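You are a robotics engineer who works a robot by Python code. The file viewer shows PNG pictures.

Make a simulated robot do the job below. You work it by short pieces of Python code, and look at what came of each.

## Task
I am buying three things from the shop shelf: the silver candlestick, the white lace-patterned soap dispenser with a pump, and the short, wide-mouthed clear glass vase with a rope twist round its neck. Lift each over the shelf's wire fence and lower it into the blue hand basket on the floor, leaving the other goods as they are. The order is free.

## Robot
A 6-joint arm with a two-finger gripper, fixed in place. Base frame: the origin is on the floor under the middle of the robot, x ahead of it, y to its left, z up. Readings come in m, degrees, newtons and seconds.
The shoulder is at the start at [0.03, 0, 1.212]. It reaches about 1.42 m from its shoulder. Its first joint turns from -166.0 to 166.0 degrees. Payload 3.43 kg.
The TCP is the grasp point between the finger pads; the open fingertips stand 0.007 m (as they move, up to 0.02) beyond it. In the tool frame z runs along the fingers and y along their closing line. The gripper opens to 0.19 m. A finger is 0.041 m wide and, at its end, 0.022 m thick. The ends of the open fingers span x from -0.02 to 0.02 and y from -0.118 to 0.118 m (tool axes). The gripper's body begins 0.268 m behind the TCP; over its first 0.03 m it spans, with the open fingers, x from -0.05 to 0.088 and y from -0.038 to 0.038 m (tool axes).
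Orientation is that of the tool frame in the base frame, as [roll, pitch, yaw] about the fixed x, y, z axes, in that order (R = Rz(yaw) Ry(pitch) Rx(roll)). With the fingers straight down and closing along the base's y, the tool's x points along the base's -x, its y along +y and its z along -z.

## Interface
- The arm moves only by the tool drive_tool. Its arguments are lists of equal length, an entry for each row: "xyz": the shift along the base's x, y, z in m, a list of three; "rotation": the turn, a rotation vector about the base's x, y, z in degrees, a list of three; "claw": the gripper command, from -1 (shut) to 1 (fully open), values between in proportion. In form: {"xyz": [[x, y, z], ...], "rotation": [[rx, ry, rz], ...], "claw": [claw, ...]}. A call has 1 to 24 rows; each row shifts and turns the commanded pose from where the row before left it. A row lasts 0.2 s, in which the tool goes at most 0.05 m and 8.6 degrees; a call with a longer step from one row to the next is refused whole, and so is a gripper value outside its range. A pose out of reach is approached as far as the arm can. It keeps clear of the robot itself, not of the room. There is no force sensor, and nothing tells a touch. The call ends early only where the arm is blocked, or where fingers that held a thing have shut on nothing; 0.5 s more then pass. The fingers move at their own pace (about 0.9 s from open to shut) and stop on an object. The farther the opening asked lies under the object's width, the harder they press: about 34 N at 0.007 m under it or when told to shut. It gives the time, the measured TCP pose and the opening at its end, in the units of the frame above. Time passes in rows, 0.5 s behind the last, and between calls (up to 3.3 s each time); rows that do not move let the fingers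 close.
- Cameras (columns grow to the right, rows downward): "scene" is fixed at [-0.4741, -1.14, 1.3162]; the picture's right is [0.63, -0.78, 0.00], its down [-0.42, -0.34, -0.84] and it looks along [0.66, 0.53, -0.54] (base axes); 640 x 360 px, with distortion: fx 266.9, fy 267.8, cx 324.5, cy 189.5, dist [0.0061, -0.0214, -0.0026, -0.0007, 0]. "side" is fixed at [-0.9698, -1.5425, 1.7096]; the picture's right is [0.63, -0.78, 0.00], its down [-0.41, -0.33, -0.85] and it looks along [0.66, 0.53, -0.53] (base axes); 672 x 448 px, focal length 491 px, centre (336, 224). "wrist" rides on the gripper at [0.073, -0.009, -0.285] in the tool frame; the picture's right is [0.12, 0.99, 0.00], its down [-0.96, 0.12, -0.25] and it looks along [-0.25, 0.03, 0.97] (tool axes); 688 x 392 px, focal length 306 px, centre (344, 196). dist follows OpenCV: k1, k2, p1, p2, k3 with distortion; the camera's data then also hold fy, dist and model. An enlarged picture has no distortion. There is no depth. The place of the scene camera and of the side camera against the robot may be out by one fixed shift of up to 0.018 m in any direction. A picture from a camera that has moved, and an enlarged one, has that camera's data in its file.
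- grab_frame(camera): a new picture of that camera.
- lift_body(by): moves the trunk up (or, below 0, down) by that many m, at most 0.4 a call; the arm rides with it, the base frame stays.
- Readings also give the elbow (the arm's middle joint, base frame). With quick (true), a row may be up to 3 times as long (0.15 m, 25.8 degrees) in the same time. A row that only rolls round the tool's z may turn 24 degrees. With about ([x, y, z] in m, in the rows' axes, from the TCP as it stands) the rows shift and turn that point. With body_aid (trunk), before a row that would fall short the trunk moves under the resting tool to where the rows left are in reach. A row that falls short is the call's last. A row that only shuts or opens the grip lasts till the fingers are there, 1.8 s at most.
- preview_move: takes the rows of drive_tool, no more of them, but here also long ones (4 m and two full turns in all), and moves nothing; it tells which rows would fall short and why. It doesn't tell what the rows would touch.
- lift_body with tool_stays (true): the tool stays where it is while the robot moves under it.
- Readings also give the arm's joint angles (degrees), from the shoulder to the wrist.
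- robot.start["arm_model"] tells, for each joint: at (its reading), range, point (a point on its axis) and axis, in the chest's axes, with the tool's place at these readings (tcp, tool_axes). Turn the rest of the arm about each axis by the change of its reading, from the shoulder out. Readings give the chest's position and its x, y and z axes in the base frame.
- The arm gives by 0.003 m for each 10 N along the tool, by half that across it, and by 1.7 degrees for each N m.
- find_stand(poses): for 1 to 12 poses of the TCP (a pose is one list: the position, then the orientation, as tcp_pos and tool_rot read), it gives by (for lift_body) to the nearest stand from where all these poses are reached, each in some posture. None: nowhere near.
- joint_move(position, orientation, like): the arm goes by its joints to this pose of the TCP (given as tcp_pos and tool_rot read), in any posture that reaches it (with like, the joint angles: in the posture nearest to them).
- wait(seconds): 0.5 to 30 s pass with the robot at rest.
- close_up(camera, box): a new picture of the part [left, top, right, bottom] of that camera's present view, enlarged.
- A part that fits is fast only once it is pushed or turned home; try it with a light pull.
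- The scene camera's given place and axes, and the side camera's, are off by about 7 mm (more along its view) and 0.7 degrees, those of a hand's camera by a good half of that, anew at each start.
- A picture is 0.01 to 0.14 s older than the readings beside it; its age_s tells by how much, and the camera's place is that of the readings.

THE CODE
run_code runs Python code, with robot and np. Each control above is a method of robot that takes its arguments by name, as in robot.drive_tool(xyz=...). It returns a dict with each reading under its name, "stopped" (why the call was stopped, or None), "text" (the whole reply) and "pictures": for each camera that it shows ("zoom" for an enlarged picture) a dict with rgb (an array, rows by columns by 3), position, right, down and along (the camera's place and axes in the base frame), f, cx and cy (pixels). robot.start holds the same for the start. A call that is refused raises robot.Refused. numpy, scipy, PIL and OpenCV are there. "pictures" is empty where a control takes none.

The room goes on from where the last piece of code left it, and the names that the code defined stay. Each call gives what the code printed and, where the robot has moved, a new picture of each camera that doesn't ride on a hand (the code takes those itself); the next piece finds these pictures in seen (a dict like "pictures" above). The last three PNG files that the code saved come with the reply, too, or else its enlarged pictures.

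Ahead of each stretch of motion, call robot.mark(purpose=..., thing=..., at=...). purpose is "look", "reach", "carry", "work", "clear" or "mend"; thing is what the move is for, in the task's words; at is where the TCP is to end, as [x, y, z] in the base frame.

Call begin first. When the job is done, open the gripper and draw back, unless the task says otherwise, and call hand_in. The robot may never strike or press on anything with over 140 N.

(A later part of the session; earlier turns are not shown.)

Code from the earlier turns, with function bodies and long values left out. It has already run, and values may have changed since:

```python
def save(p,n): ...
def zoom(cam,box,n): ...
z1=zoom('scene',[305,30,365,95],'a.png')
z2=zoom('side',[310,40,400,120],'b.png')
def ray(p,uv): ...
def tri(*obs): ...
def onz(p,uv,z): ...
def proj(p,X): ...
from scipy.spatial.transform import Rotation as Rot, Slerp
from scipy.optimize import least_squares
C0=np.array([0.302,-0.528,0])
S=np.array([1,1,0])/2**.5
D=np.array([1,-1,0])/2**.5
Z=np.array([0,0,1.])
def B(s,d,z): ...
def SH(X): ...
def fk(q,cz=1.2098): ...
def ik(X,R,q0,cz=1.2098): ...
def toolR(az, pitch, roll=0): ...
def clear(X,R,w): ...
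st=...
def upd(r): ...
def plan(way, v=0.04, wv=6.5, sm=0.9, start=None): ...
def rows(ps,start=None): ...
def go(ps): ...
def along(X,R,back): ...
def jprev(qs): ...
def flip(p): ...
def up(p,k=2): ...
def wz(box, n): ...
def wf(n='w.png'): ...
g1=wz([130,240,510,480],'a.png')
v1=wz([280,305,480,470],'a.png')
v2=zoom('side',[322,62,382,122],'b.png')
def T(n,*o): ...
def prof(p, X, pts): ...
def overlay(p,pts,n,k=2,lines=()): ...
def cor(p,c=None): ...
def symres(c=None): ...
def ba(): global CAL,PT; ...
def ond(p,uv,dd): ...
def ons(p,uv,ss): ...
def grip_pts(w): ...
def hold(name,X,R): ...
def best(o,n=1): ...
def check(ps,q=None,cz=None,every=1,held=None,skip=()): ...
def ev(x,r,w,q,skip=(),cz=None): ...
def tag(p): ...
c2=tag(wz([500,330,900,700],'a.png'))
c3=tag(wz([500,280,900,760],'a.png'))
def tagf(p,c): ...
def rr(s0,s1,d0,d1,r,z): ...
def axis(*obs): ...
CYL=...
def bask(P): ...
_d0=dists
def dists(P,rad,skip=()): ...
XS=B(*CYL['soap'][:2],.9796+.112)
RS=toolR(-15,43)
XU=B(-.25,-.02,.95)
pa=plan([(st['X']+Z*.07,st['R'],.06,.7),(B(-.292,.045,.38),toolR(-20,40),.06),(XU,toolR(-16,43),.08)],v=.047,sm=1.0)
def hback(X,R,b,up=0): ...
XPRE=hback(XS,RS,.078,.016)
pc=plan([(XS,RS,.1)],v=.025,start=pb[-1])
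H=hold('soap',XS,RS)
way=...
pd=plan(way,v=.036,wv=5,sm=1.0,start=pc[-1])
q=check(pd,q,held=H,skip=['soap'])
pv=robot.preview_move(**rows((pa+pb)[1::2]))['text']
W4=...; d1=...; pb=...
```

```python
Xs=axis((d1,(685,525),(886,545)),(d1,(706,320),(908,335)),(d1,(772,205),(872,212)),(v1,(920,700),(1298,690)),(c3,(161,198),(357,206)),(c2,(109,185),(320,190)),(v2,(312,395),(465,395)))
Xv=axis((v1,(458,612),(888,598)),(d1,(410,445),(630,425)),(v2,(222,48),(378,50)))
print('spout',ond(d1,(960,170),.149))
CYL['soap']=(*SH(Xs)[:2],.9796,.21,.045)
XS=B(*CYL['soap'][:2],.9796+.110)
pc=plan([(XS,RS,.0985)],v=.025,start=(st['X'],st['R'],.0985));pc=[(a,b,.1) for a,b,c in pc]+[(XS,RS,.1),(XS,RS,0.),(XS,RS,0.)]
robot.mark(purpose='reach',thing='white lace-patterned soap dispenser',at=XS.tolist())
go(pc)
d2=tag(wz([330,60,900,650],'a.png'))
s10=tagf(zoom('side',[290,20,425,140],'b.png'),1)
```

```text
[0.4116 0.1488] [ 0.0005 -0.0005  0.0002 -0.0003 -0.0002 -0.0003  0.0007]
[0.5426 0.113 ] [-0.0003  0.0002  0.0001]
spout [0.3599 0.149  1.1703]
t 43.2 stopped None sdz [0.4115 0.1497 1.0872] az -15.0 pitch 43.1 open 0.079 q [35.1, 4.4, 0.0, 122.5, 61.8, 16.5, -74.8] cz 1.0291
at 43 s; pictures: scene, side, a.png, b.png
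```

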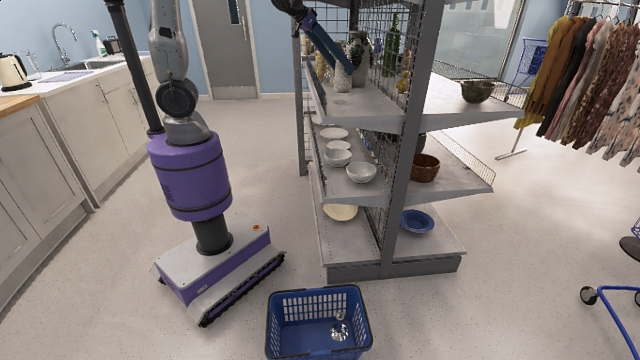

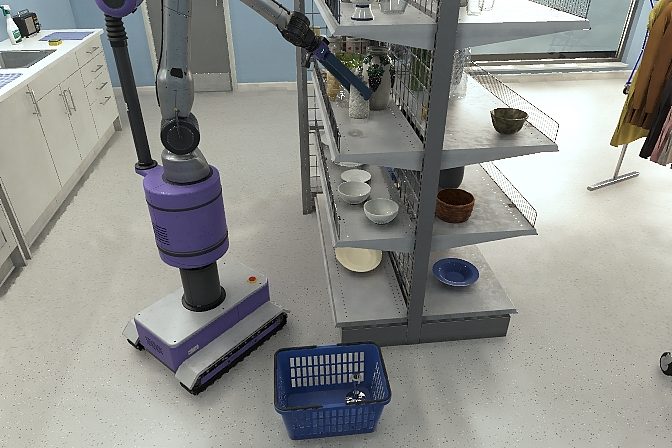

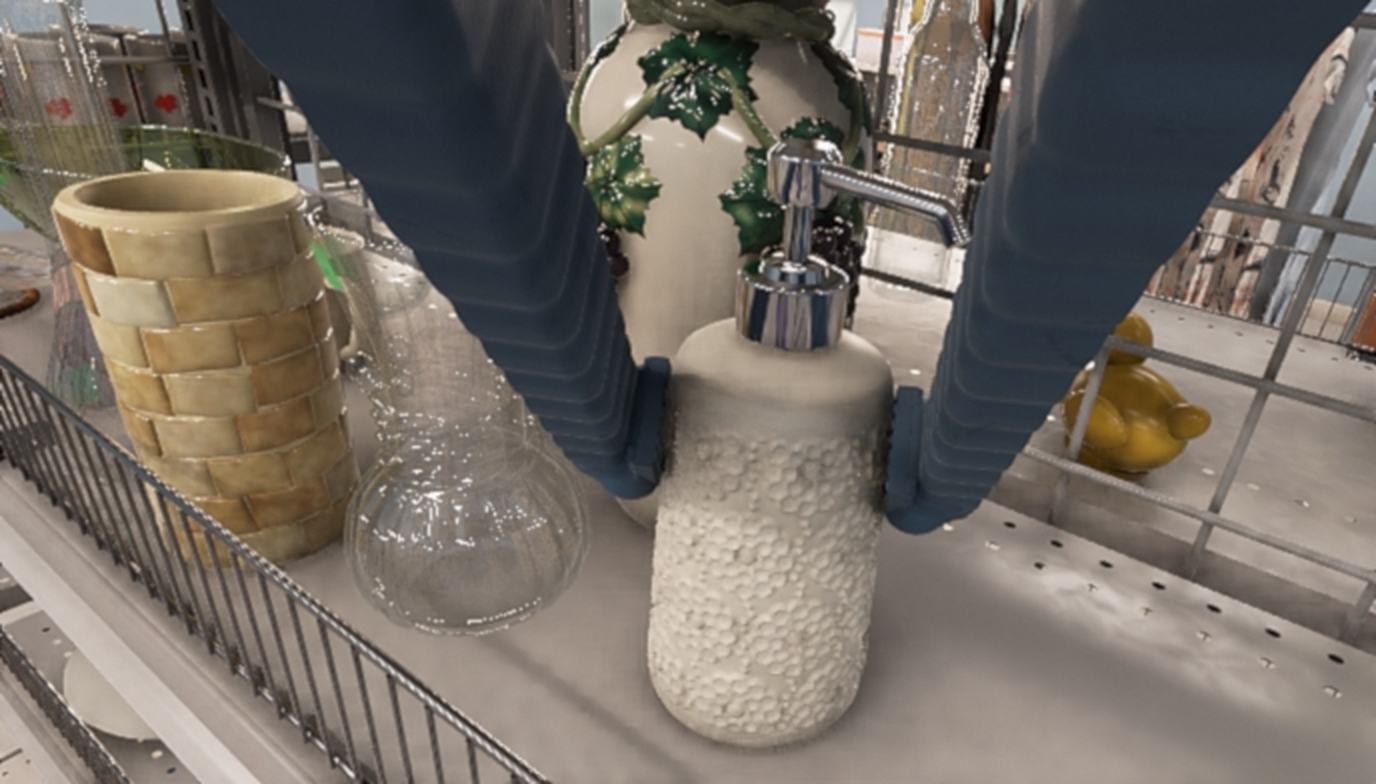

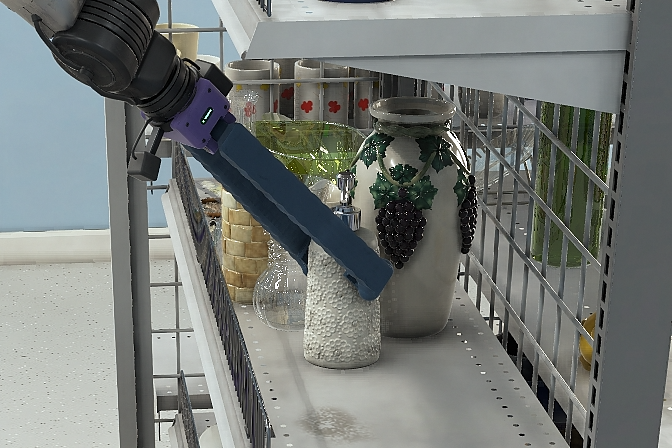

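```python
H=hold('soap',st['X'],st['R']);GZ=st['X'][2]-.9796;print(GZ)
CYL['vase']=(.5426,.113,1.04,.11,.044);CYL['vase_b']=(.5426,.113,.9796,.065,.05)
XP=B(-.375,-.022,GZ+.005)
robot.mark(purpose='carry',thing='white lace-patterned soap dispenser',at=XP.tolist())
go(plan([(B(.405,.143,1.104),RS,0.)],v=.012,sm=.6))
d3=tag(wz([330,60,900,650],'a.png'))
d4=tag(wz([60,140,560,580],'b.png'))
from scipy.optimize import minimize
def j2of(X,R):
    W=X-.415*R[:,2]-np.array([.0296,0,st['cz']+.0015]);r=np.hypot(W[0],W[1]);L=np.linalg.norm(W)
    return np.degrees(np.arctan2(r,W[2])-np.arccos(np.clip((.5718**2+L*L-.4324**2)/(2*.5718*L),-1,1)))-4.5
def margin(X,R,w,held,skip):
    G=grip_pts(w);o=_d0(G[:,:3]@R.T+X,G[:,3],skip);m=min(o.values())
    if held is not None: m=min(m,min(_d0(held[:,:3]@R.T+X,0,tuple(skip)+('b3',)).values()))
    return m
def tune(way0,X0,R0,w,held,skip,th0,want=.032):
    a0=np.array(way0,float);sc=np.array([.03,.03,.03,6,2.])
    def mk(x):
        a=a0.copy();a[:-1]+=x.reshape(-1,5)*sc;return a
    def f(x):
        a=mk(x);P=[(X0,R0)]+[(B(*p[:3]),toolR(p[3],p[4])) for p in a];r=[x*.25,(a[:,4]-th0)/5]
        for (xa,ra),(xb,rb) in zip(P,P[1:]):
            rv=Rot.from_matrix(rb@ra.T).as_rotvec()
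            for t in(.33,.67,1):
                X=xa+(xb-xa)*t;R=Rot.from_rotvec(rv*t).as_matrix()@ra
                r.append([max(0,want-margin(X,R,w,held,skip))/.004,max(0,-4.2-j2of(X,R))/.4])
        return np.concatenate(r)
    s=least_squares(f,np.zeros((len(a0)-1)*5),max_nfev=15,diff_step=None);return mk(s.x)
print(j2of(st['X'],st['R']))
far=['soap','candle','candle_b','b2','b1','weave']
a=tune([(.29,.105,1.118,-14,43),(.19,.10,1.16,-13,41),(.16,.06,1.195,-6,41),(.12,-.03,1.205,5,42),(0,-.085,1.2,-2,43)],st['X'],st['R'],.08,H,far,43)
print(a)
way=[(B(*p[:3]),toolR(p[3],p[4]),0.) for p in a]+[(B(-.15,-.08,1.15),toolR(-15,43),0.)]
pd=plan(way,v=.036,wv=5,sm=.9);q=check([(x,r,.08) for x,r,_ in pd],held=H,skip=['soap'])
```

```text
0.10759999999999992
t 44.5 stopped None sdz [0.4045 0.1419 1.1062] az -15.1 pitch 42.7 open 0.079 q [36.0, 2.5, 0.0, 122.3, 58.3, 18.1, -71.5] cz 1.0292
2.6820609622475153
[[  0.29     0.1033   1.1166 -14.1237  42.9565]
 [  0.19     0.1031   1.1475 -15.3805  40.0318]
 [  0.16     0.0565   1.2049  -7.7816  40.5371]
 [  0.12    -0.0299   1.2042   5.0017  42.0127]
 [  0.      -0.085    1.2     -2.      43.    ]]
0 [0.401 0.141 1.107] w0.080 [ 36   3 123  59  18 -72] dq1   vase 0.030 b4 0.037 | held grape 0.046
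1 [0.385 0.135 1.108] w0.080 [ 38   2 123  60  20 -75] dq2   b4 0.036 vase 0.045 | held grape 0.062
2 [0.356 0.125 1.111] w0.080 [ 42   0 124  61  23 -78] dq4   b4 0.033 f3 0.069 | held f3 0.056
3 [0.323 0.115 1.114] w0.080 [ 47  -1 125  61  26 -82] dq5   b4 0.033 f3 0.063 | held f3 0.045
4 [0.29  0.107 1.119] w0.080 [ 51  -1 125  62  30 -85] dq5   b4 0.035 f3 0.060 | held f3 0.038
5 [0.257 0.104 1.127] w0.080 [ 56  -2 125  63  34 -89] dq5   b4 0.035 f3 0.063 | held f3 0.036
6 [0.225 0.103 1.137] w0.080 [ 61  -2 124  63  37 -92] dq5   b4 0.033 f3 0.071 | held f3 0.036
7 [0.197 0.097 1.151] w0.080 [ 65  -2 123  62  42 -93] dq5   b4 0.029 f4 0.070 | held f3 0.032
8 [0.178 0.083 1.172] w0.080 [ 70  -2 120  60  48 -94] dq6   b4 0.023 f4 0.063 | held f3 0.019
9 [0.164 0.062 1.192] w0.080 [ 74  -3 118  57  55 -95] dq7   b4 0.027 f4 0.060 | held f3 0.026
10 [0.15  0.035 1.203] w0.080 [ 78  -3 116  54  63 -98] dq7   b4 0.046 f4 0.072 | held f3 0.037
11 [0.136 0.005 1.205] w0.080 [  82   -2  115   52   69 -102] dq7   b4 0.061 f4 0.092 | held f3 0.039
12 [ 0.117 -0.022  1.204] w0.080 [  86   -1  114   51   75 -106] dq5   b4 0.075 br1 0.107 | held f3 0.040
13 [ 0.091 -0.042  1.203] w0.080 [  90   -1  113   49   78 -109] dq4   b4 0.092 f3 0.120 | held f3 0.040
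14 [ 0.06  -0.057  1.202] w0.080 [  94   -1  113   48   79 -110] dq4   b4 0.112 f3 0.121 | held f3 0.045
15 [ 0.029 -0.071  1.201] w0.080 [  98    0  112   48   81 -111] dq4   f3 0.127 b4 0.134 | held f3 0.053
16 [-0.003 -0.081  1.197] w0.080 [ 101    1  111   47   81 -112] dq3   f3 0.138 b4 0.158 | held f3 0.059
17 [-0.035 -0.084  1.188] w0.080 [ 104    2  111   47   80 -113] dq3   f3 0.148 b4 0.182 | held f3 0.067
18 [-0.068 -0.083  1.177] w0.080 [ 106    4  110   48   79 -113] dq2   f3 0.159 b3 0.201 | held f3 0.081
19 [-0.101 -0.082  1.166] w0.080 [ 108    6  110   48   78 -113] dq2   f3 0.160 b3 0.200 | held f3 0.102
20 [-0.13  -0.081  1.157] w0.080 [ 109    7  109   48   76 -114] dq2   f3 0.163 b3 0.201 | held f3 0.125
21 [-0.146 -0.08   1.151] w0.080 [ 110    8  109   49   76 -114] dq1   f3 0.166 b3 0.203 | held f3 0.138
22 [-0.15 -0.08  1.15] w0.080 [ 110    8  109   49   75 -114] dq0   f3 0.167 b3 0.203 | held f3 0.141
at 44 s; pictures: scene, side, a.png, b.png
```

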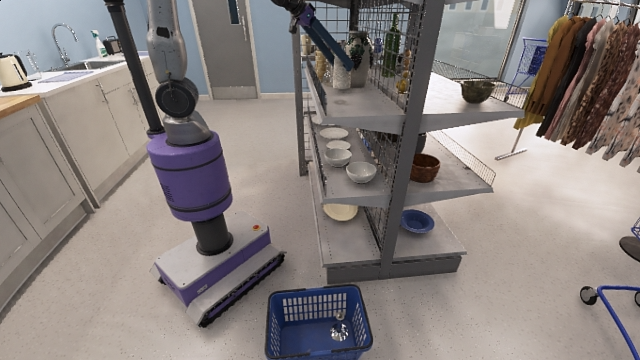

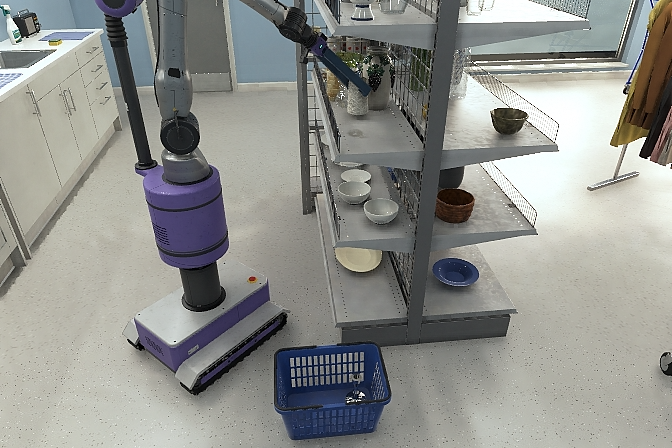

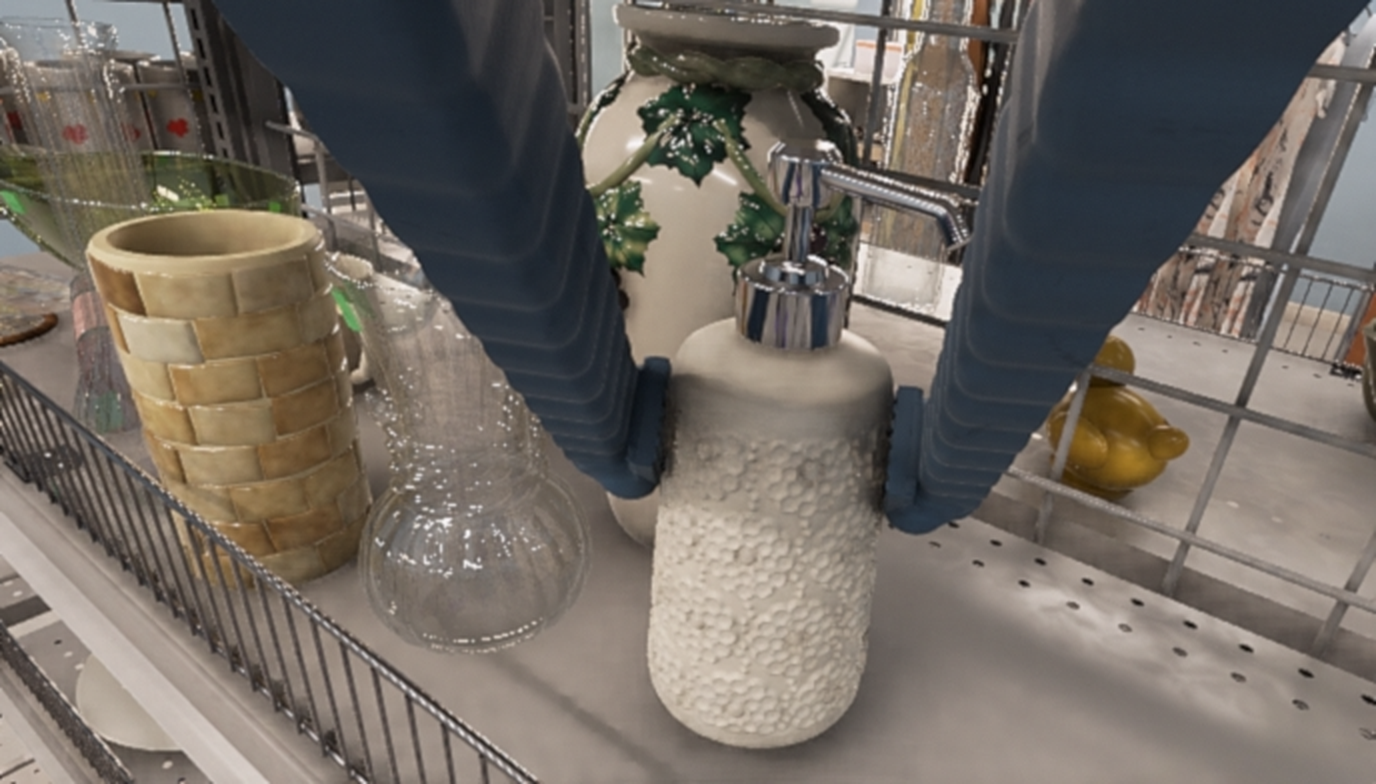

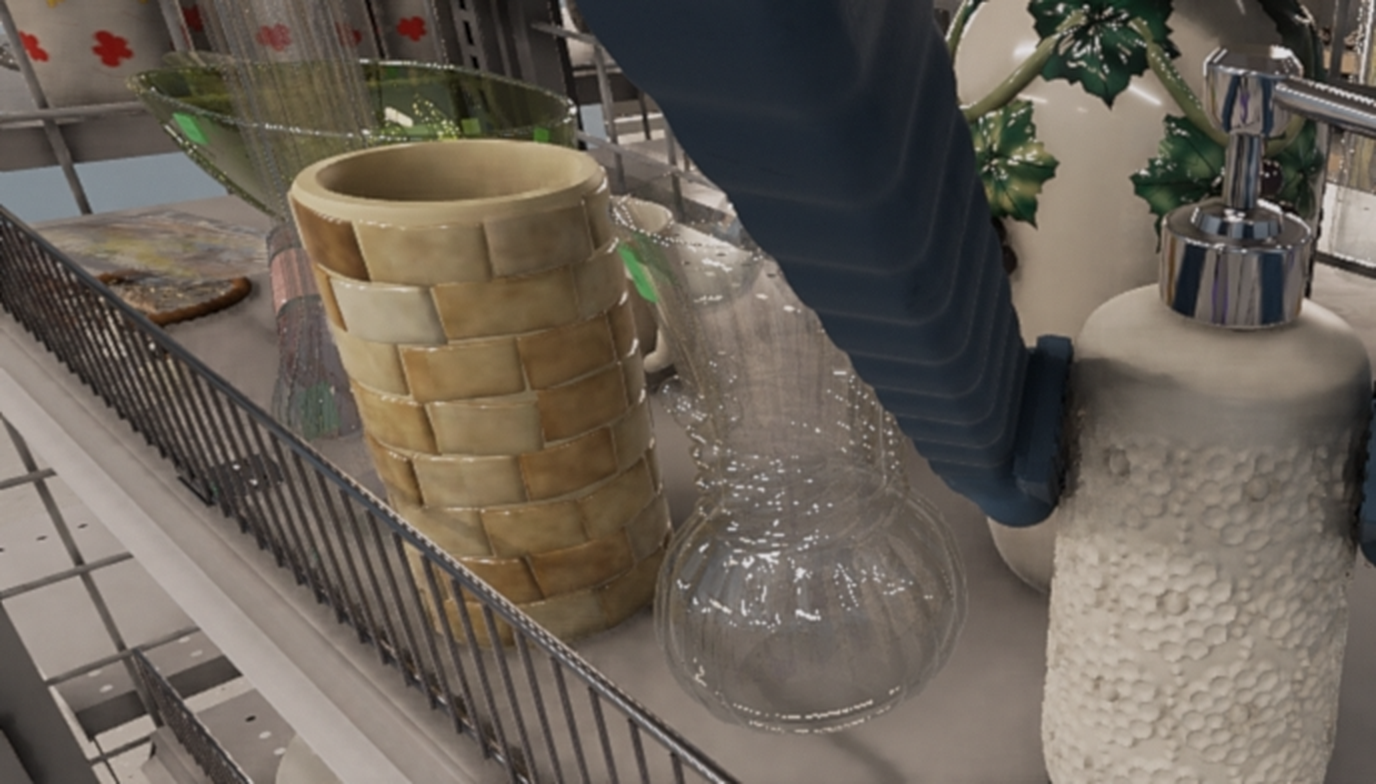

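```python
Xv=axis((v1,(458,612),(888,598)),(d4,(657,625),(967,575)),(d2,(345,545),(589,512)),(v2,(222,48),(378,50)))
prof(cor(v1),Xv,[((458,612),(888,598)),((530,465),(800,458)),((525,420),(805,410)),((525,380),(806,365)),((535,320),(795,315)),((515,270),(805,262)),((490,200),(822,195)),((470,140),(840,135)),((455,92),(865,90))])
prof(cor(d4),Xv,[((657,625),(967,575)),((692,465),(903,450)),((685,345),(686,345)),((612,210),(613,210))])
print('knot',SH(tri((cor(v1),(505,320)),(cor(d4),(672,398)))[0]))
Xw=axis((v1,(82,66),(464,60)),(v2,(150,28),(281,26)),(d4,(289,192),(608,175)))
prof(cor(d4),Xw,[((289,192),(608,175)),((362,440),(652,405))])
Xg=axis((d3,(614,14),(839,36)),(z2,(399,48),(530,48)),(z1,(400,12),(509,12)),(W4,(600,72),(740,82)))
print('grapes tip',SH(tri((cor(d1),(630,275)),(cor(g1),(1037,448)))[0]),SH(tri((cor(d1),(630,190)),(cor(g1),(1030,360)))[0]))
prof(cor(d1),Xg,[((597,200),(598,200)),((640,300),(641,300)),((640,390),(641,390))])
```

```text
[0.5453 0.1136] [ 0.0005 -0.0001 -0.0004 -0.0001]
[0.5451 0.114  1.0075] width 0.1008
[0.5455 0.1132 1.0475] width 0.0622
[0.5452 0.1137 1.0601] width 0.0642
[0.5449 0.1143 1.0716] width 0.0643
[0.5447 0.1147 1.0862] width 0.0591
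[0.5449 0.1144 1.0999] width 0.0655
[0.5448 0.1145 1.1178] width 0.0744
[0.5445 0.1151 1.1332] width 0.0825
[0.5436 0.1168 1.1451] width 0.0911
[0.5454 0.1135 1.0026] width 0.1032
[0.5459 0.1128 1.06  ] width 0.0646
[0.562  0.0889 1.102 ] width 0.0003
[0.5693 0.0782 1.1436] width 0.0002
knot [0.5605 0.0819 1.0874]
[0.6545 0.0759] [ 0.0006  0.0001 -0.0007]
[0.6548 0.0753 1.1326] width 0.0841
[0.6549 0.0749 1.0475] width 0.0868
[0.5124 0.2403] [-0.0007 -0.0004  0.0004  0.0006]
grapes tip [0.5344 0.1762 1.0718] [0.5346 0.1752 1.1113]
[0.5749 0.1943 1.0959] width 0.0005
[0.5565 0.2078 1.0421] width 0.0005
[0.5558 0.2083 0.9861] width 0.0006
at 44 s; pictures: none, as the robot has not moved
```

```python
from scipy.optimize import differential_evolution
def sdz(P): Q=P-C0;return np.c_[Q@S,Q@D,Q[:,2]]
def cyl(P,s,d,z0,z1,r): return np.hypot(np.maximum(0,np.hypot(P[:,0]-s,P[:,1]-d)-r),np.maximum(0,np.maximum(z0-P[:,2],P[:,2]-z1))).min()
Gs=grip_pts(.096);Gv=grip_pts(.085)
def lay(x,full=False):
    s1_,d1_,a1,s2_,d2_,a2=x;m={}
    P=sdz(Gs[:,:3]@toolR(a1,43).T+B(s1_,d1_,.112));m['g1wall']=(bask(P)-Gs[:,3]).min();m['g1c']=cyl(P,-.2925,.0485,0,.144,.022)
    P=sdz(Gv[:,:3]@toolR(a2,47).T+B(s2_,d2_,.105));m['g2wall']=(bask(P)-Gv[:,3]).min();m['g2c']=cyl(P,-.2925,.0485,0,.144,.022);m['g2s']=min(cyl(P,s1_,d1_,0,.15,.042),cyl(P,s1_-.035,d1_+.008,.15,.215,.025))
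    m['sc']=np.hypot(s1_+.2925,d1_-.0485)-.09;m['vc']=np.hypot(s2_+.2925,d2_-.0485)-.09;m['sv']=np.hypot(s1_-s2_,d1_-d2_)-.096
    m['sw']=bask(np.array([[s1_,d1_,.01]]))[0]-.045;m['vw']=bask(np.array([[s2_,d2_,.03]]))[0]-.051
    return m if full else -min(m.values())
for b2 in[(-30,10),(-150,-115)]:
  for b1 in[(-31,-10),(-25,-10)]:
    s=differential_evolution(lay,[(-.41,-.27),(-.12,.06),b1,(-.41,-.27),(-.18,.06),b2],seed=1,maxiter=120,popsize=12,polish=False)
    print(s.x,-s.fun,{k:round(v,3) for k,v in lay(s.x,True).items()})
```

```text
[ -0.3743  -0.1036 -21.4704  -0.3792   0.0077  -2.3189] 0.0 {'g1wall': np.float64(0.0), 'g1c': np.float64(0.128), 'g2wall': np.float64(0.0), 'g2c': np.float64(0.041), 'g2s': np.float64(0.0), 'sc': np.float64(0.083), 'vc': np.float64(0.006), 'sv': np.float64(0.015), 'sw': np.float64(0.038), 'vw': np.float64(0.029)}
[ -0.3743  -0.1036 -18.1931  -0.3792   0.0077  -2.3189] 0.0 {'g1wall': np.float64(0.0), 'g1c': np.float64(0.131), 'g2wall': np.float64(0.0), 'g2c': np.float64(0.041), 'g2s': np.float64(0.0), 'sc': np.float64(0.083), 'vc': np.float64(0.006), 'sv': np.float64(0.015), 'sw': np.float64(0.038), 'vw': np.float64(0.029)}
[  -0.3453   -0.0645  -16.2583   -0.3954    0.0469 -147.0974] 0.012867020919893255 {'g1wall': np.float64(0.013), 'g1c': np.float64(0.085), 'g2wall': np.float64(0.013), 'g2c': np.float64(0.013), 'g2s': np.float64(0.013), 'sc': np.float64(0.035), 'vc': np.float64(0.013), 'sv': np.float64(0.026), 'sw': np.float64(0.067), 'vw': np.float64(0.013)}
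[  -0.3437   -0.0653  -15.6784   -0.3955    0.0458 -147.1722] 0.012742553217523137 {'g1wall': np.float64(0.013), 'g1c': np.float64(0.083), 'g2wall': np.float64(0.014), 'g2c': np.float64(0.013), 'g2s': np.float64(0.013), 'sc': np.float64(0.035), 'vc': np.float64(0.013), 'sv': np.float64(0.027), 'sw': np.float64(0.069), 'vw': np.float64(0.013)}
at 44 s; pictures: none, as the robot has not moved
```

```python
def feas(G,th,z,azs,rad):
    out=[]
    for az in azs:
        P0_=sdz(G[:,:3]@toolR(az,th).T+B(0,0,z))
        for s in np.arange(-.40,-.279,.005):
            for d in np.arange(-.18,.056,.005):
                P=P0_+[s,d,0];m=min((bask(P)-G[:,3]).min(),cyl(P,-.2925,.0485,0,.144,.022),np.hypot(s+.2925,d-.0485)-.09,bask(np.array([[s,d,.02]]))[0]-rad)
                if m>.009: out.append((s,d,az,m,P))
    return out
A=feas(Gs,43,.112,[-31,-25,-18,-10,0,10],.045)
for name,azs in dict(left=[-30,-22,-14,-5,3,10],right=[-120,-128,-135,-145]).items():
    V=feas(Gv,47,.105,azs,.051);res=[]
    for a_ in A:
        for v_ in V:
            m=min(a_[3],v_[3],np.hypot(a_[0]-v_[0],a_[1]-v_[1])-.096)
            if m>.011:
                m=min(m,cyl(v_[4],a_[0],a_[1],0,.15,.042),cyl(v_[4],a_[0]-.035,a_[1]+.008,.15,.215,.025));res.append((round(m,4),*np.round(a_[:4],3),*np.round(v_[:4],3)))
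    res.sort(reverse=True);print(name,len(A),len(V));print(np.array(res[:8]))
for X,R in[(B(-.375,-.02,.112),toolR(-31,43)),(B(-.375,-.02,.33),toolR(-25,43)),(B(-.285,-.11,.105),toolR(5,47)),(B(-.285,-.11,.105),toolR(10,47))]:
    print(ik(X,R,[107,110,0,55,80,50,-157],st['cz']))
```

```text
left 299 532
[[  0.0112  -0.38    -0.045  -31.       0.012   -0.29    -0.125   10.
    0.012 ]
 [  0.0077  -0.375   -0.045  -31.       0.011   -0.29    -0.125   10.
    0.012 ]
 [  0.0077  -0.38    -0.045  -31.       0.012   -0.29    -0.12    10.
    0.014 ]
 [  0.0077  -0.38    -0.045  -31.       0.012   -0.295   -0.125   10.
    0.012 ]
 [  0.0077  -0.38    -0.05   -31.       0.014   -0.29    -0.125   10.
    0.012 ]
 [  0.0041  -0.37    -0.045  -31.       0.011   -0.29    -0.125   10.
    0.012 ]
 [  0.0041  -0.375   -0.045  -31.       0.011   -0.29    -0.12    10.
    0.014 ]
 [  0.0041  -0.375   -0.045  -31.       0.011   -0.295   -0.125   10.
    0.012 ]]
right 299 677
[[   0.0133   -0.31     -0.055   -31.        0.013    -0.38     -0.16
  -120.        0.014 ]
 [   0.0133   -0.31     -0.055   -31.        0.013    -0.385    -0.16
  -120.        0.016 ]
 [   0.0133   -0.31     -0.055   -31.        0.013    -0.39     -0.155
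  -120.        0.016 ]
 [   0.0133   -0.31     -0.055   -31.        0.013    -0.39     -0.16
  -120.        0.016 ]
 [   0.0133   -0.31     -0.055   -31.        0.013    -0.39     -0.16
  -128.        0.015 ]
 [   0.0133   -0.315    -0.055   -31.        0.013    -0.38     -0.16
  -120.        0.014 ]
 [   0.0133   -0.315    -0.055   -31.        0.013    -0.385    -0.16
  -120.        0.016 ]
 [   0.0133   -0.315    -0.055   -31.        0.013    -0.39     -0.16
  -120.        0.016 ]]
(array([ 113.2456,  109.4202,    0.    ,   55.5208,   83.5636,   46.8001,
       -159.3395]), np.float64(2.2229204468127692e-10))
(array([ 113.451 ,   86.2545,    0.    ,   81.1474,   79.9694,   47.915 ,
       -162.931 ]), np.float64(7.812765334324164e-09))
(array([ 113.1488,  111.5263,    0.    ,   43.5518,   45.0597,   58.1266,
       -154.0513]), np.float64(2.205598279219221e-10))
(array([ 112.1955,  113.9375,    0.    ,   35.9991,   40.2781,   63.1733,
       -151.631 ]), np.float64(2.5806594754508756e-10))
at 44 s; pictures: none, as the robot has not moved
```

```python
def grip_pts(w):
    P=[];tip=.02-.013*(w/.19)**2
    for t in np.linspace(0,1,50):
        for sg in(-1,1):
            y=sg*((w/2+.012)*(1-t)+.026*t);hx=.014 if t==0 else .02 if t<.15 else .018
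            for dx in(-hx,0,hx):
                for dy in(-.011 if t<.15 else -.005,.012): P.append([dx,y+dy,tip-(tip+.235)*t,0])
    for z in np.arange(-.235,-.296,-.01):
        for x in np.linspace(-.055,.03,7):
            for y in((-.04,0,.04) if x>-.035 else(-.02,0,.02)): P.append([x,y,z,0])
    for x,z in[(.06,-.286),(.074,-.283),(.087,-.28),(.09,-.293),(.093,-.307),(.08,-.315),(.06,-.325)]:
        for y in(-.026,-.009,.008): P.append([x,y,z,0])
    for z in np.arange(-.3,-.38,-.015): P.append([0,0,z,.042])
    P.append([0,0,-.415,.072])
    return np.array(P)
Gs=grip_pts(.094);Gv=grip_pts(.082)
A=feas(Gs,44,.113,[-37,-33,-28,-20],.045)
for name,azs in dict(left=[-25,-10,3,10],l2=[14,18]).items():
    V=feas(Gv,48,.105,azs,.051);res=[]
    for a_ in A:
        for v_ in V:
            m=min(a_[3],v_[3],np.hypot(a_[0]-v_[0],a_[1]-v_[1])-.096)
            if m>.013:
                m=min(m,cyl(v_[4],a_[0],a_[1],0,.15,.042),cyl(v_[4],a_[0]-.035,a_[1]+.008,.15,.215,.025));res.append((round(m,4),*np.round(a_[:4],3),*np.round(v_[:4],3)))
    res.sort(reverse=True);print(name,len(A),len(V));print(np.array(res[:6]).round(3).tolist())
for X,R in[(B(-.38,-.03,.112),toolR(-37,44)),(B(-.38,-.03,.3),toolR(-37,44)),(B(-.38,-.03,.3),toolR(-33,44)),(B(-.29,-.125,.105),toolR(14,48)),(B(-.29,-.125,.105),toolR(18,48))]:
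    print(ik(X,R,[107,110,0,55,80,50,-157],st['cz']))
```

```text
left 600 732
[[0.015, -0.38, -0.035, -37.0, 0.015, -0.295, -0.125, 10.0, 0.016], [0.015, -0.38, -0.035, -37.0, 0.015, -0.3, -0.125, 10.0, 0.016], [0.014, -0.37, -0.035, -37.0, 0.015, -0.29, -0.125, 10.0, 0.014], [0.014, -0.375, -0.035, -37.0, 0.015, -0.29, -0.12, 10.0, 0.014], [0.014, -0.375, -0.035, -37.0, 0.015, -0.29, -0.125, 10.0, 0.014], [0.014, -0.375, -0.035, -37.0, 0.015, -0.295, -0.125, 10.0, 0.016]]
l2 600 314
[[0.018, -0.375, -0.04, -37.0, 0.019, -0.295, -0.135, 18.0, 0.019], [0.017, -0.38, -0.04, -33.0, 0.017, -0.295, -0.13, 18.0, 0.019], [0.017, -0.38, -0.04, -33.0, 0.017, -0.295, -0.13, 14.0, 0.018], [0.017, -0.38, -0.04, -33.0, 0.017, -0.295, -0.135, 18.0, 0.019], [0.017, -0.38, -0.04, -33.0, 0.017, -0.3, -0.135, 18.0, 0.02], [0.017, -0.38, -0.045, -33.0, 0.017, -0.295, -0.135, 18.0, 0.019]]
(array([ 113.279 ,  107.521 ,    0.    ,   62.521 ,   93.9426,   44.4392,
       -166.1407]), np.float64(1.9554287821991644e-09))
(array([ 113.3313,   87.2504,    0.    ,   87.6066,   97.7908,   44.9704,
       -172.    ]), np.float64(0.004044210594654215))
(array([ 113.635 ,   87.5997,    0.    ,   85.3142,   92.4771,   45.2435,
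       -170.1509]), np.float64(1.5308145911258367e-08))
(array([ 112.2212,  114.7784,    0.    ,   32.4851,   36.3061,   65.6917,
       -151.3911]), np.float64(4.653923492756332e-13))
(array([ 111.3421,  118.    ,    0.    ,   23.6917,   33.1022,   71.2658,
       -149.5863]), np.float64(0.0002573161780950798))
at 44 s; pictures: none, as the robot has not moved
```

```python
XP=B(-.378,-.04,GZ+.0045);RP=toolR(-34,43.6)
robot.mark(purpose='carry',thing='white lace-patterned soap dispenser',at=XP.tolist())
a=[(.29,.105,1.117,-14,42.5),(.19,.108,1.15,-15,39),(.16,.06,1.207,-8,39.5),(.12,-.03,1.205,5,42),(0,-.085,1.2,-2,43),(-.15,-.08,1.15,-15,43)]
pd=plan([(B(*p[:3]),toolR(p[3],p[4]),0.) for p in a],v=.036,wv=5,sm=.9);q=check([(x,r,.08) for x,r,_ in pd[:13]],held=H,skip=['soap'])
pe=plan([(B(-.33,-.05,.93),toolR(-24,43),0.),(B(-.378,-.04,.39),toolR(-31,43),0.)],v=.044,sm=1.1,start=pd[-1]);print(len(pd),len(pe));q=check(pd[13:],q,every=50);q=check([(x,r,.08) for x,r,_ in pe],q,held=H,skip=['soap'],every=4)
pv=robot.preview_move(**rows(pd))['text'];pv2=robot.preview_move(**rows((pd+pe)[1::2]))['text'];print(pv,pv2)
if 'every row' in pv and 'every row' in pv2 and len(pd)<=24:
    r=go(pd)
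    if not r['stopped'] and abs(r['opening']-.079)<.001:
        go(plan([(B(-.33,-.05,.93),toolR(-24,43),0.),(B(-.378,-.04,.39),toolR(-31,43),0.)],v=.044,sm=1.1))
    d5=tag(wz([330,60,900,650],'a.png'));W5=tag(wf('w.png'))
    s11=tagf(zoom('side',[315,45,405,125],'b.png'),1)
```

```text
0 [0.401 0.141 1.107] w0.080 [ 36   3 123  59  18 -72] dq1   vase 0.033 b4 0.038 | held grape 0.046
1 [0.384 0.135 1.108] w0.080 [ 38   2 123  60  20 -75] dq3   b4 0.038 vase 0.048 | held grape 0.062
2 [0.355 0.126 1.111] w0.080 [ 42   1 124  62  23 -79] dq4   b4 0.036 f3 0.070 | held f3 0.057
3 [0.322 0.116 1.114] w0.080 [ 47  -1 125  63  27 -83] dq5   b4 0.036 f3 0.064 | held f3 0.047
4 [0.289 0.108 1.12 ] w0.080 [ 52  -1 125  63  30 -87] dq5   b4 0.038 f3 0.062 | held f3 0.040
5 [0.256 0.106 1.128] w0.080 [ 57  -2 125  64  34 -91] dq5   b4 0.037 f3 0.067 | held f3 0.039
6 [0.224 0.107 1.139] w0.080 [ 61  -2 124  65  38 -94] dq5   b4 0.035 f3 0.076 | held f3 0.042
7 [0.196 0.101 1.154] w0.080 [ 66  -2 123  64  43 -95] dq5   b4 0.030 f4 0.072 | held f3 0.038
8 [0.178 0.087 1.175] w0.080 [ 70  -2 121  61  49 -96] dq6   b4 0.024 f4 0.065 | held f3 0.025
9 [0.164 0.065 1.195] w0.080 [ 74  -3 118  58  56 -96] dq7   b4 0.029 f4 0.063 | held f3 0.028
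10 [0.15  0.038 1.205] w0.080 [ 78  -3 116  55  63 -99] dq7   b4 0.048 f4 0.075 | held f3 0.038
11 [0.136 0.007 1.206] w0.080 [  82   -2  115   53   69 -103] dq7   b4 0.065 f4 0.094 | held f3 0.040
12 [ 0.118 -0.021  1.205] w0.080 [  86   -1  114   51   75 -106] dq5   b4 0.080 br1 0.113 | held f3 0.040
23 23
0 [ 0.093 -0.042  1.204] w0.000 [  90   -1  113   49   78 -108] dq4   b4 0.102 f3 0.127 
9 [-0.15 -0.08  1.15] w0.000 [ 110    8  109   49   75 -114] dq0   f3 0.178 b3 0.213 
0 [-0.152 -0.08   1.147] w0.080 [ 110    9  109   49   75 -114] dq0   f3 0.168 b3 0.203 | held f3 0.143
4 [-0.236 -0.066  1.045] w0.080 [ 113   19  109   52   67 -121] dq3   b3 0.197 f3 0.199 | held f3 0.217
8 [-0.328 -0.05   0.907] w0.080 [ 114   33  107   59   59 -130] dq3   b3 0.272 f3 0.288 | held f3 0.306
12 [-0.347 -0.046  0.738] w0.080 [ 115   46  109   70   51 -147] dq4   b2 0.307 b3 0.351 | held b2 0.311
16 [-0.362 -0.043  0.568] w0.080 [ 115   62  104   81   48 -161] dq4   b2 0.303 basket 0.310 | held basket 0.233
20 [-0.376 -0.04   0.41 ] w0.080 [ 115   77   94   88   47 -169] dq3   basket 0.153 candle 0.258 | held basket 0.087
22 [-0.378 -0.04   0.39 ] w0.080 [ 115   79   93   89   47 -169] dq0   basket 0.133 candle 0.239 | held basket 0.072
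every row is in reach every row is in reach
t 50.1 stopped None sdz [-0.149  -0.0794  1.1493] az -14.8 pitch 43.0 open 0.079 q [110.0, 8.4, 0.0, 108.3, 48.6, 75.7, -113.2] cz 1.0292
t 55.2 stopped None sdz [-0.3773 -0.0399  0.3876] az -31.0 pitch 43.0 open 0.079 q [114.9, 79.3, 0.0, 92.8, 88.5, 46.7, -169.0] cz 1.0292
at 55 s; pictures: scene, side, a.png, w.png, b.png
```

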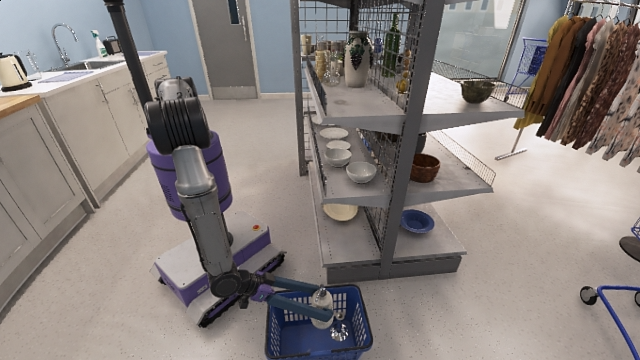

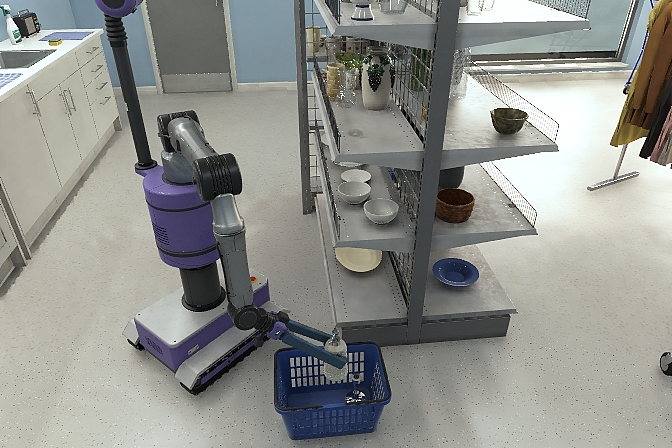

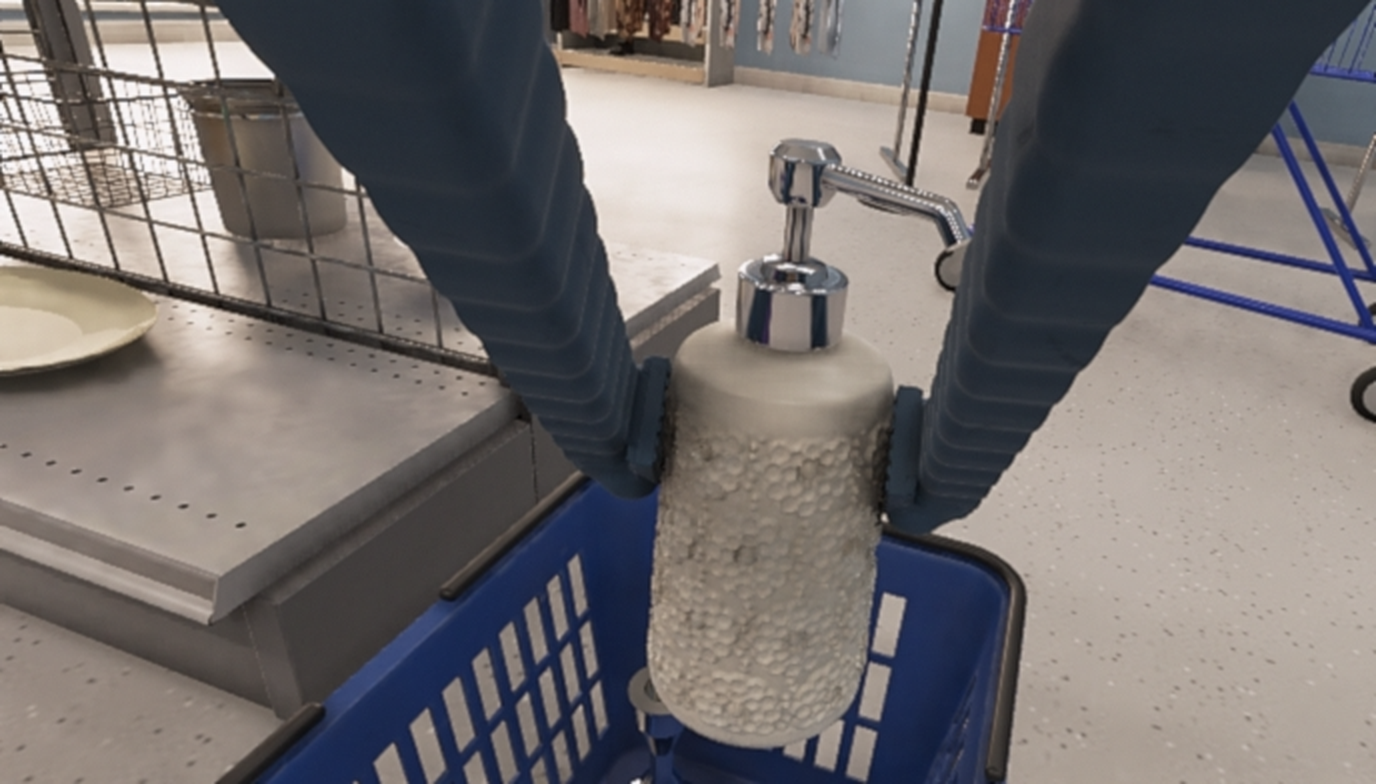

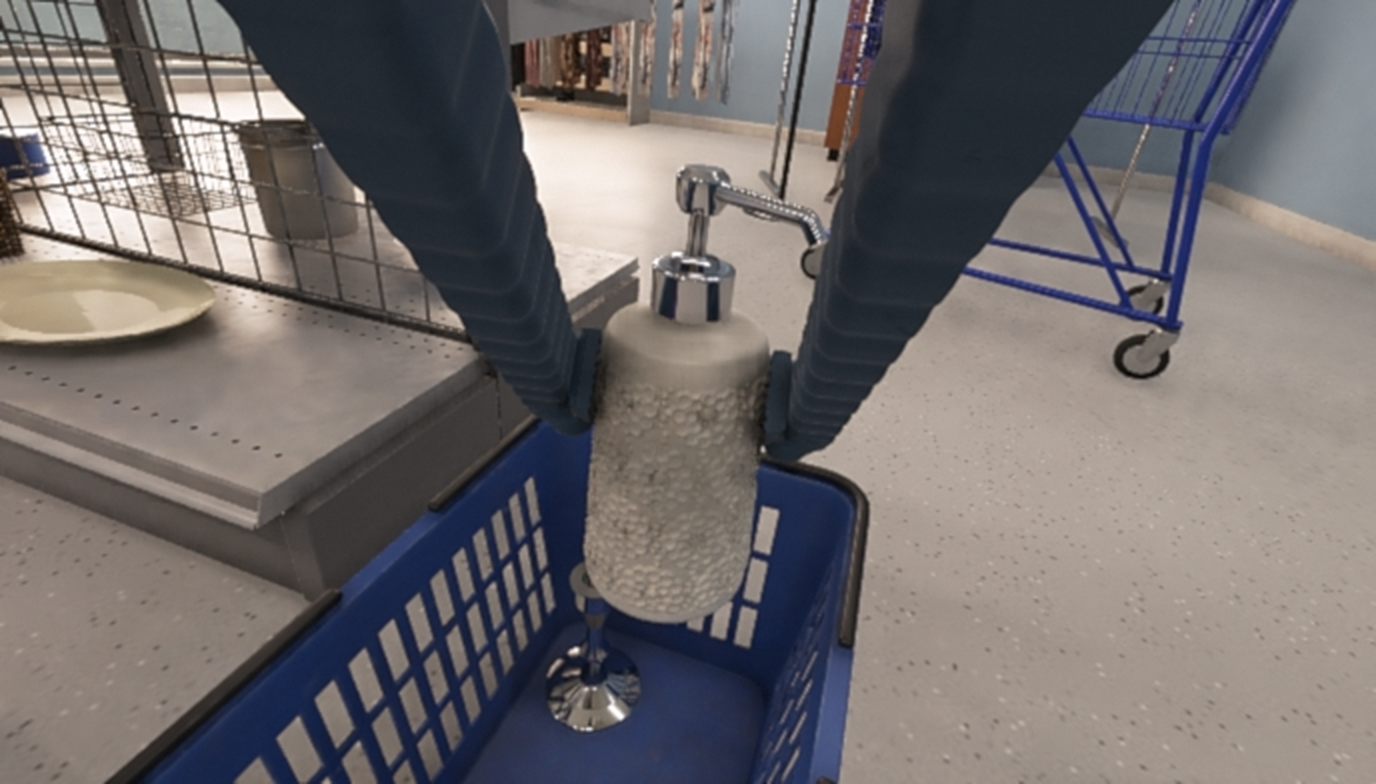

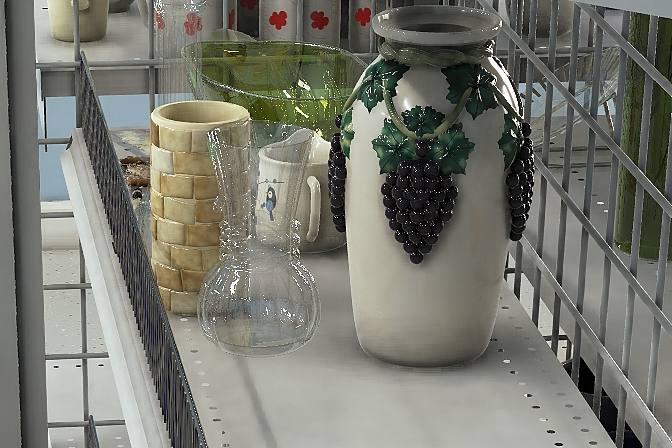

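```python
print([proj(cor(W5),PT[k]).round(0) for k in('k1','k2','k3','k4')],SH(onz(cor(W5),(594,686),.006)))
XP=B(-.378,-.04,GZ+.0042);RP=toolR(-34,43.4)
ps=plan([(B(-.378,-.04,.25),toolR(-31.5,43.2),0.),(XP+Z*.03,RP,0.),(XP,RP,0.,.28)],v=.036,sm=1.0);check([(a,b,.08) for a,b,c in ps],held=H,skip=['soap'],every=2)
pv=robot.preview_move(**rows(ps))['text'];print(pv)
if 'every row' in pv:
    go(ps)
    d6=tag(wz([330,60,900,650],'a.png'))
    k5=tagf(zoom('scene',[240,270,400,360],'b.png'),2)
    k6=tagf(zoom('side',[240,320,410,445],'c.png'),1)
```

```text
[array([845., 640.]), array([830., 781.]), array([434., 506.]), array([338., 593.])] [-0.2926  0.0496  0.006 ]
0 [-0.377 -0.04   0.384] w0.080 [ 115   80   92   89   47 -169] dq0   basket 0.128 candle 0.234 | held basket 0.070
2 [-0.378 -0.04   0.344] w0.080 [ 115   84   89   89   47 -170] dq3   basket 0.091 candle 0.197 | held basket 0.058
4 [-0.378 -0.04   0.278] w0.080 [ 115   90   82   89   46 -170] dq4   basket 0.043 candle 0.139 | held basket 0.051
6 [-0.378 -0.04   0.211] w0.080 [ 115   97   75   90   46 -169] dq4   basket 0.035 candle 0.090 | held basket 0.044
8 [-0.378 -0.04   0.152] w0.080 [ 115  104   67   90   46 -167] dq4   basket 0.029 candle 0.060 | held basket 0.038
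10 [-0.378 -0.04   0.124] w0.080 [ 115  107   62   89   46 -165] dq2   basket 0.022 candle 0.059 | held candle_b 0.033
12 [-0.378 -0.04   0.113] w0.080 [ 115  108   60   88   46 -164] dq1   basket 0.017 candle 0.059 | held candle_b 0.033
13 [-0.378 -0.04   0.112] w0.080 [ 115  108   60   88   46 -164] dq0   basket 0.017 candle 0.059 | held candle_b 0.033
every row is in reach
t 58.2 stopped None sdz [-0.3791 -0.0401  0.1135] az -34.0 pitch 43.3 open 0.079 q [114.6, 107.8, 0.0, 60.8, 88.5, 45.8, -164.2] cz 1.0292
at 58 s; pictures: scene, side, a.png, b.png, c.png
```

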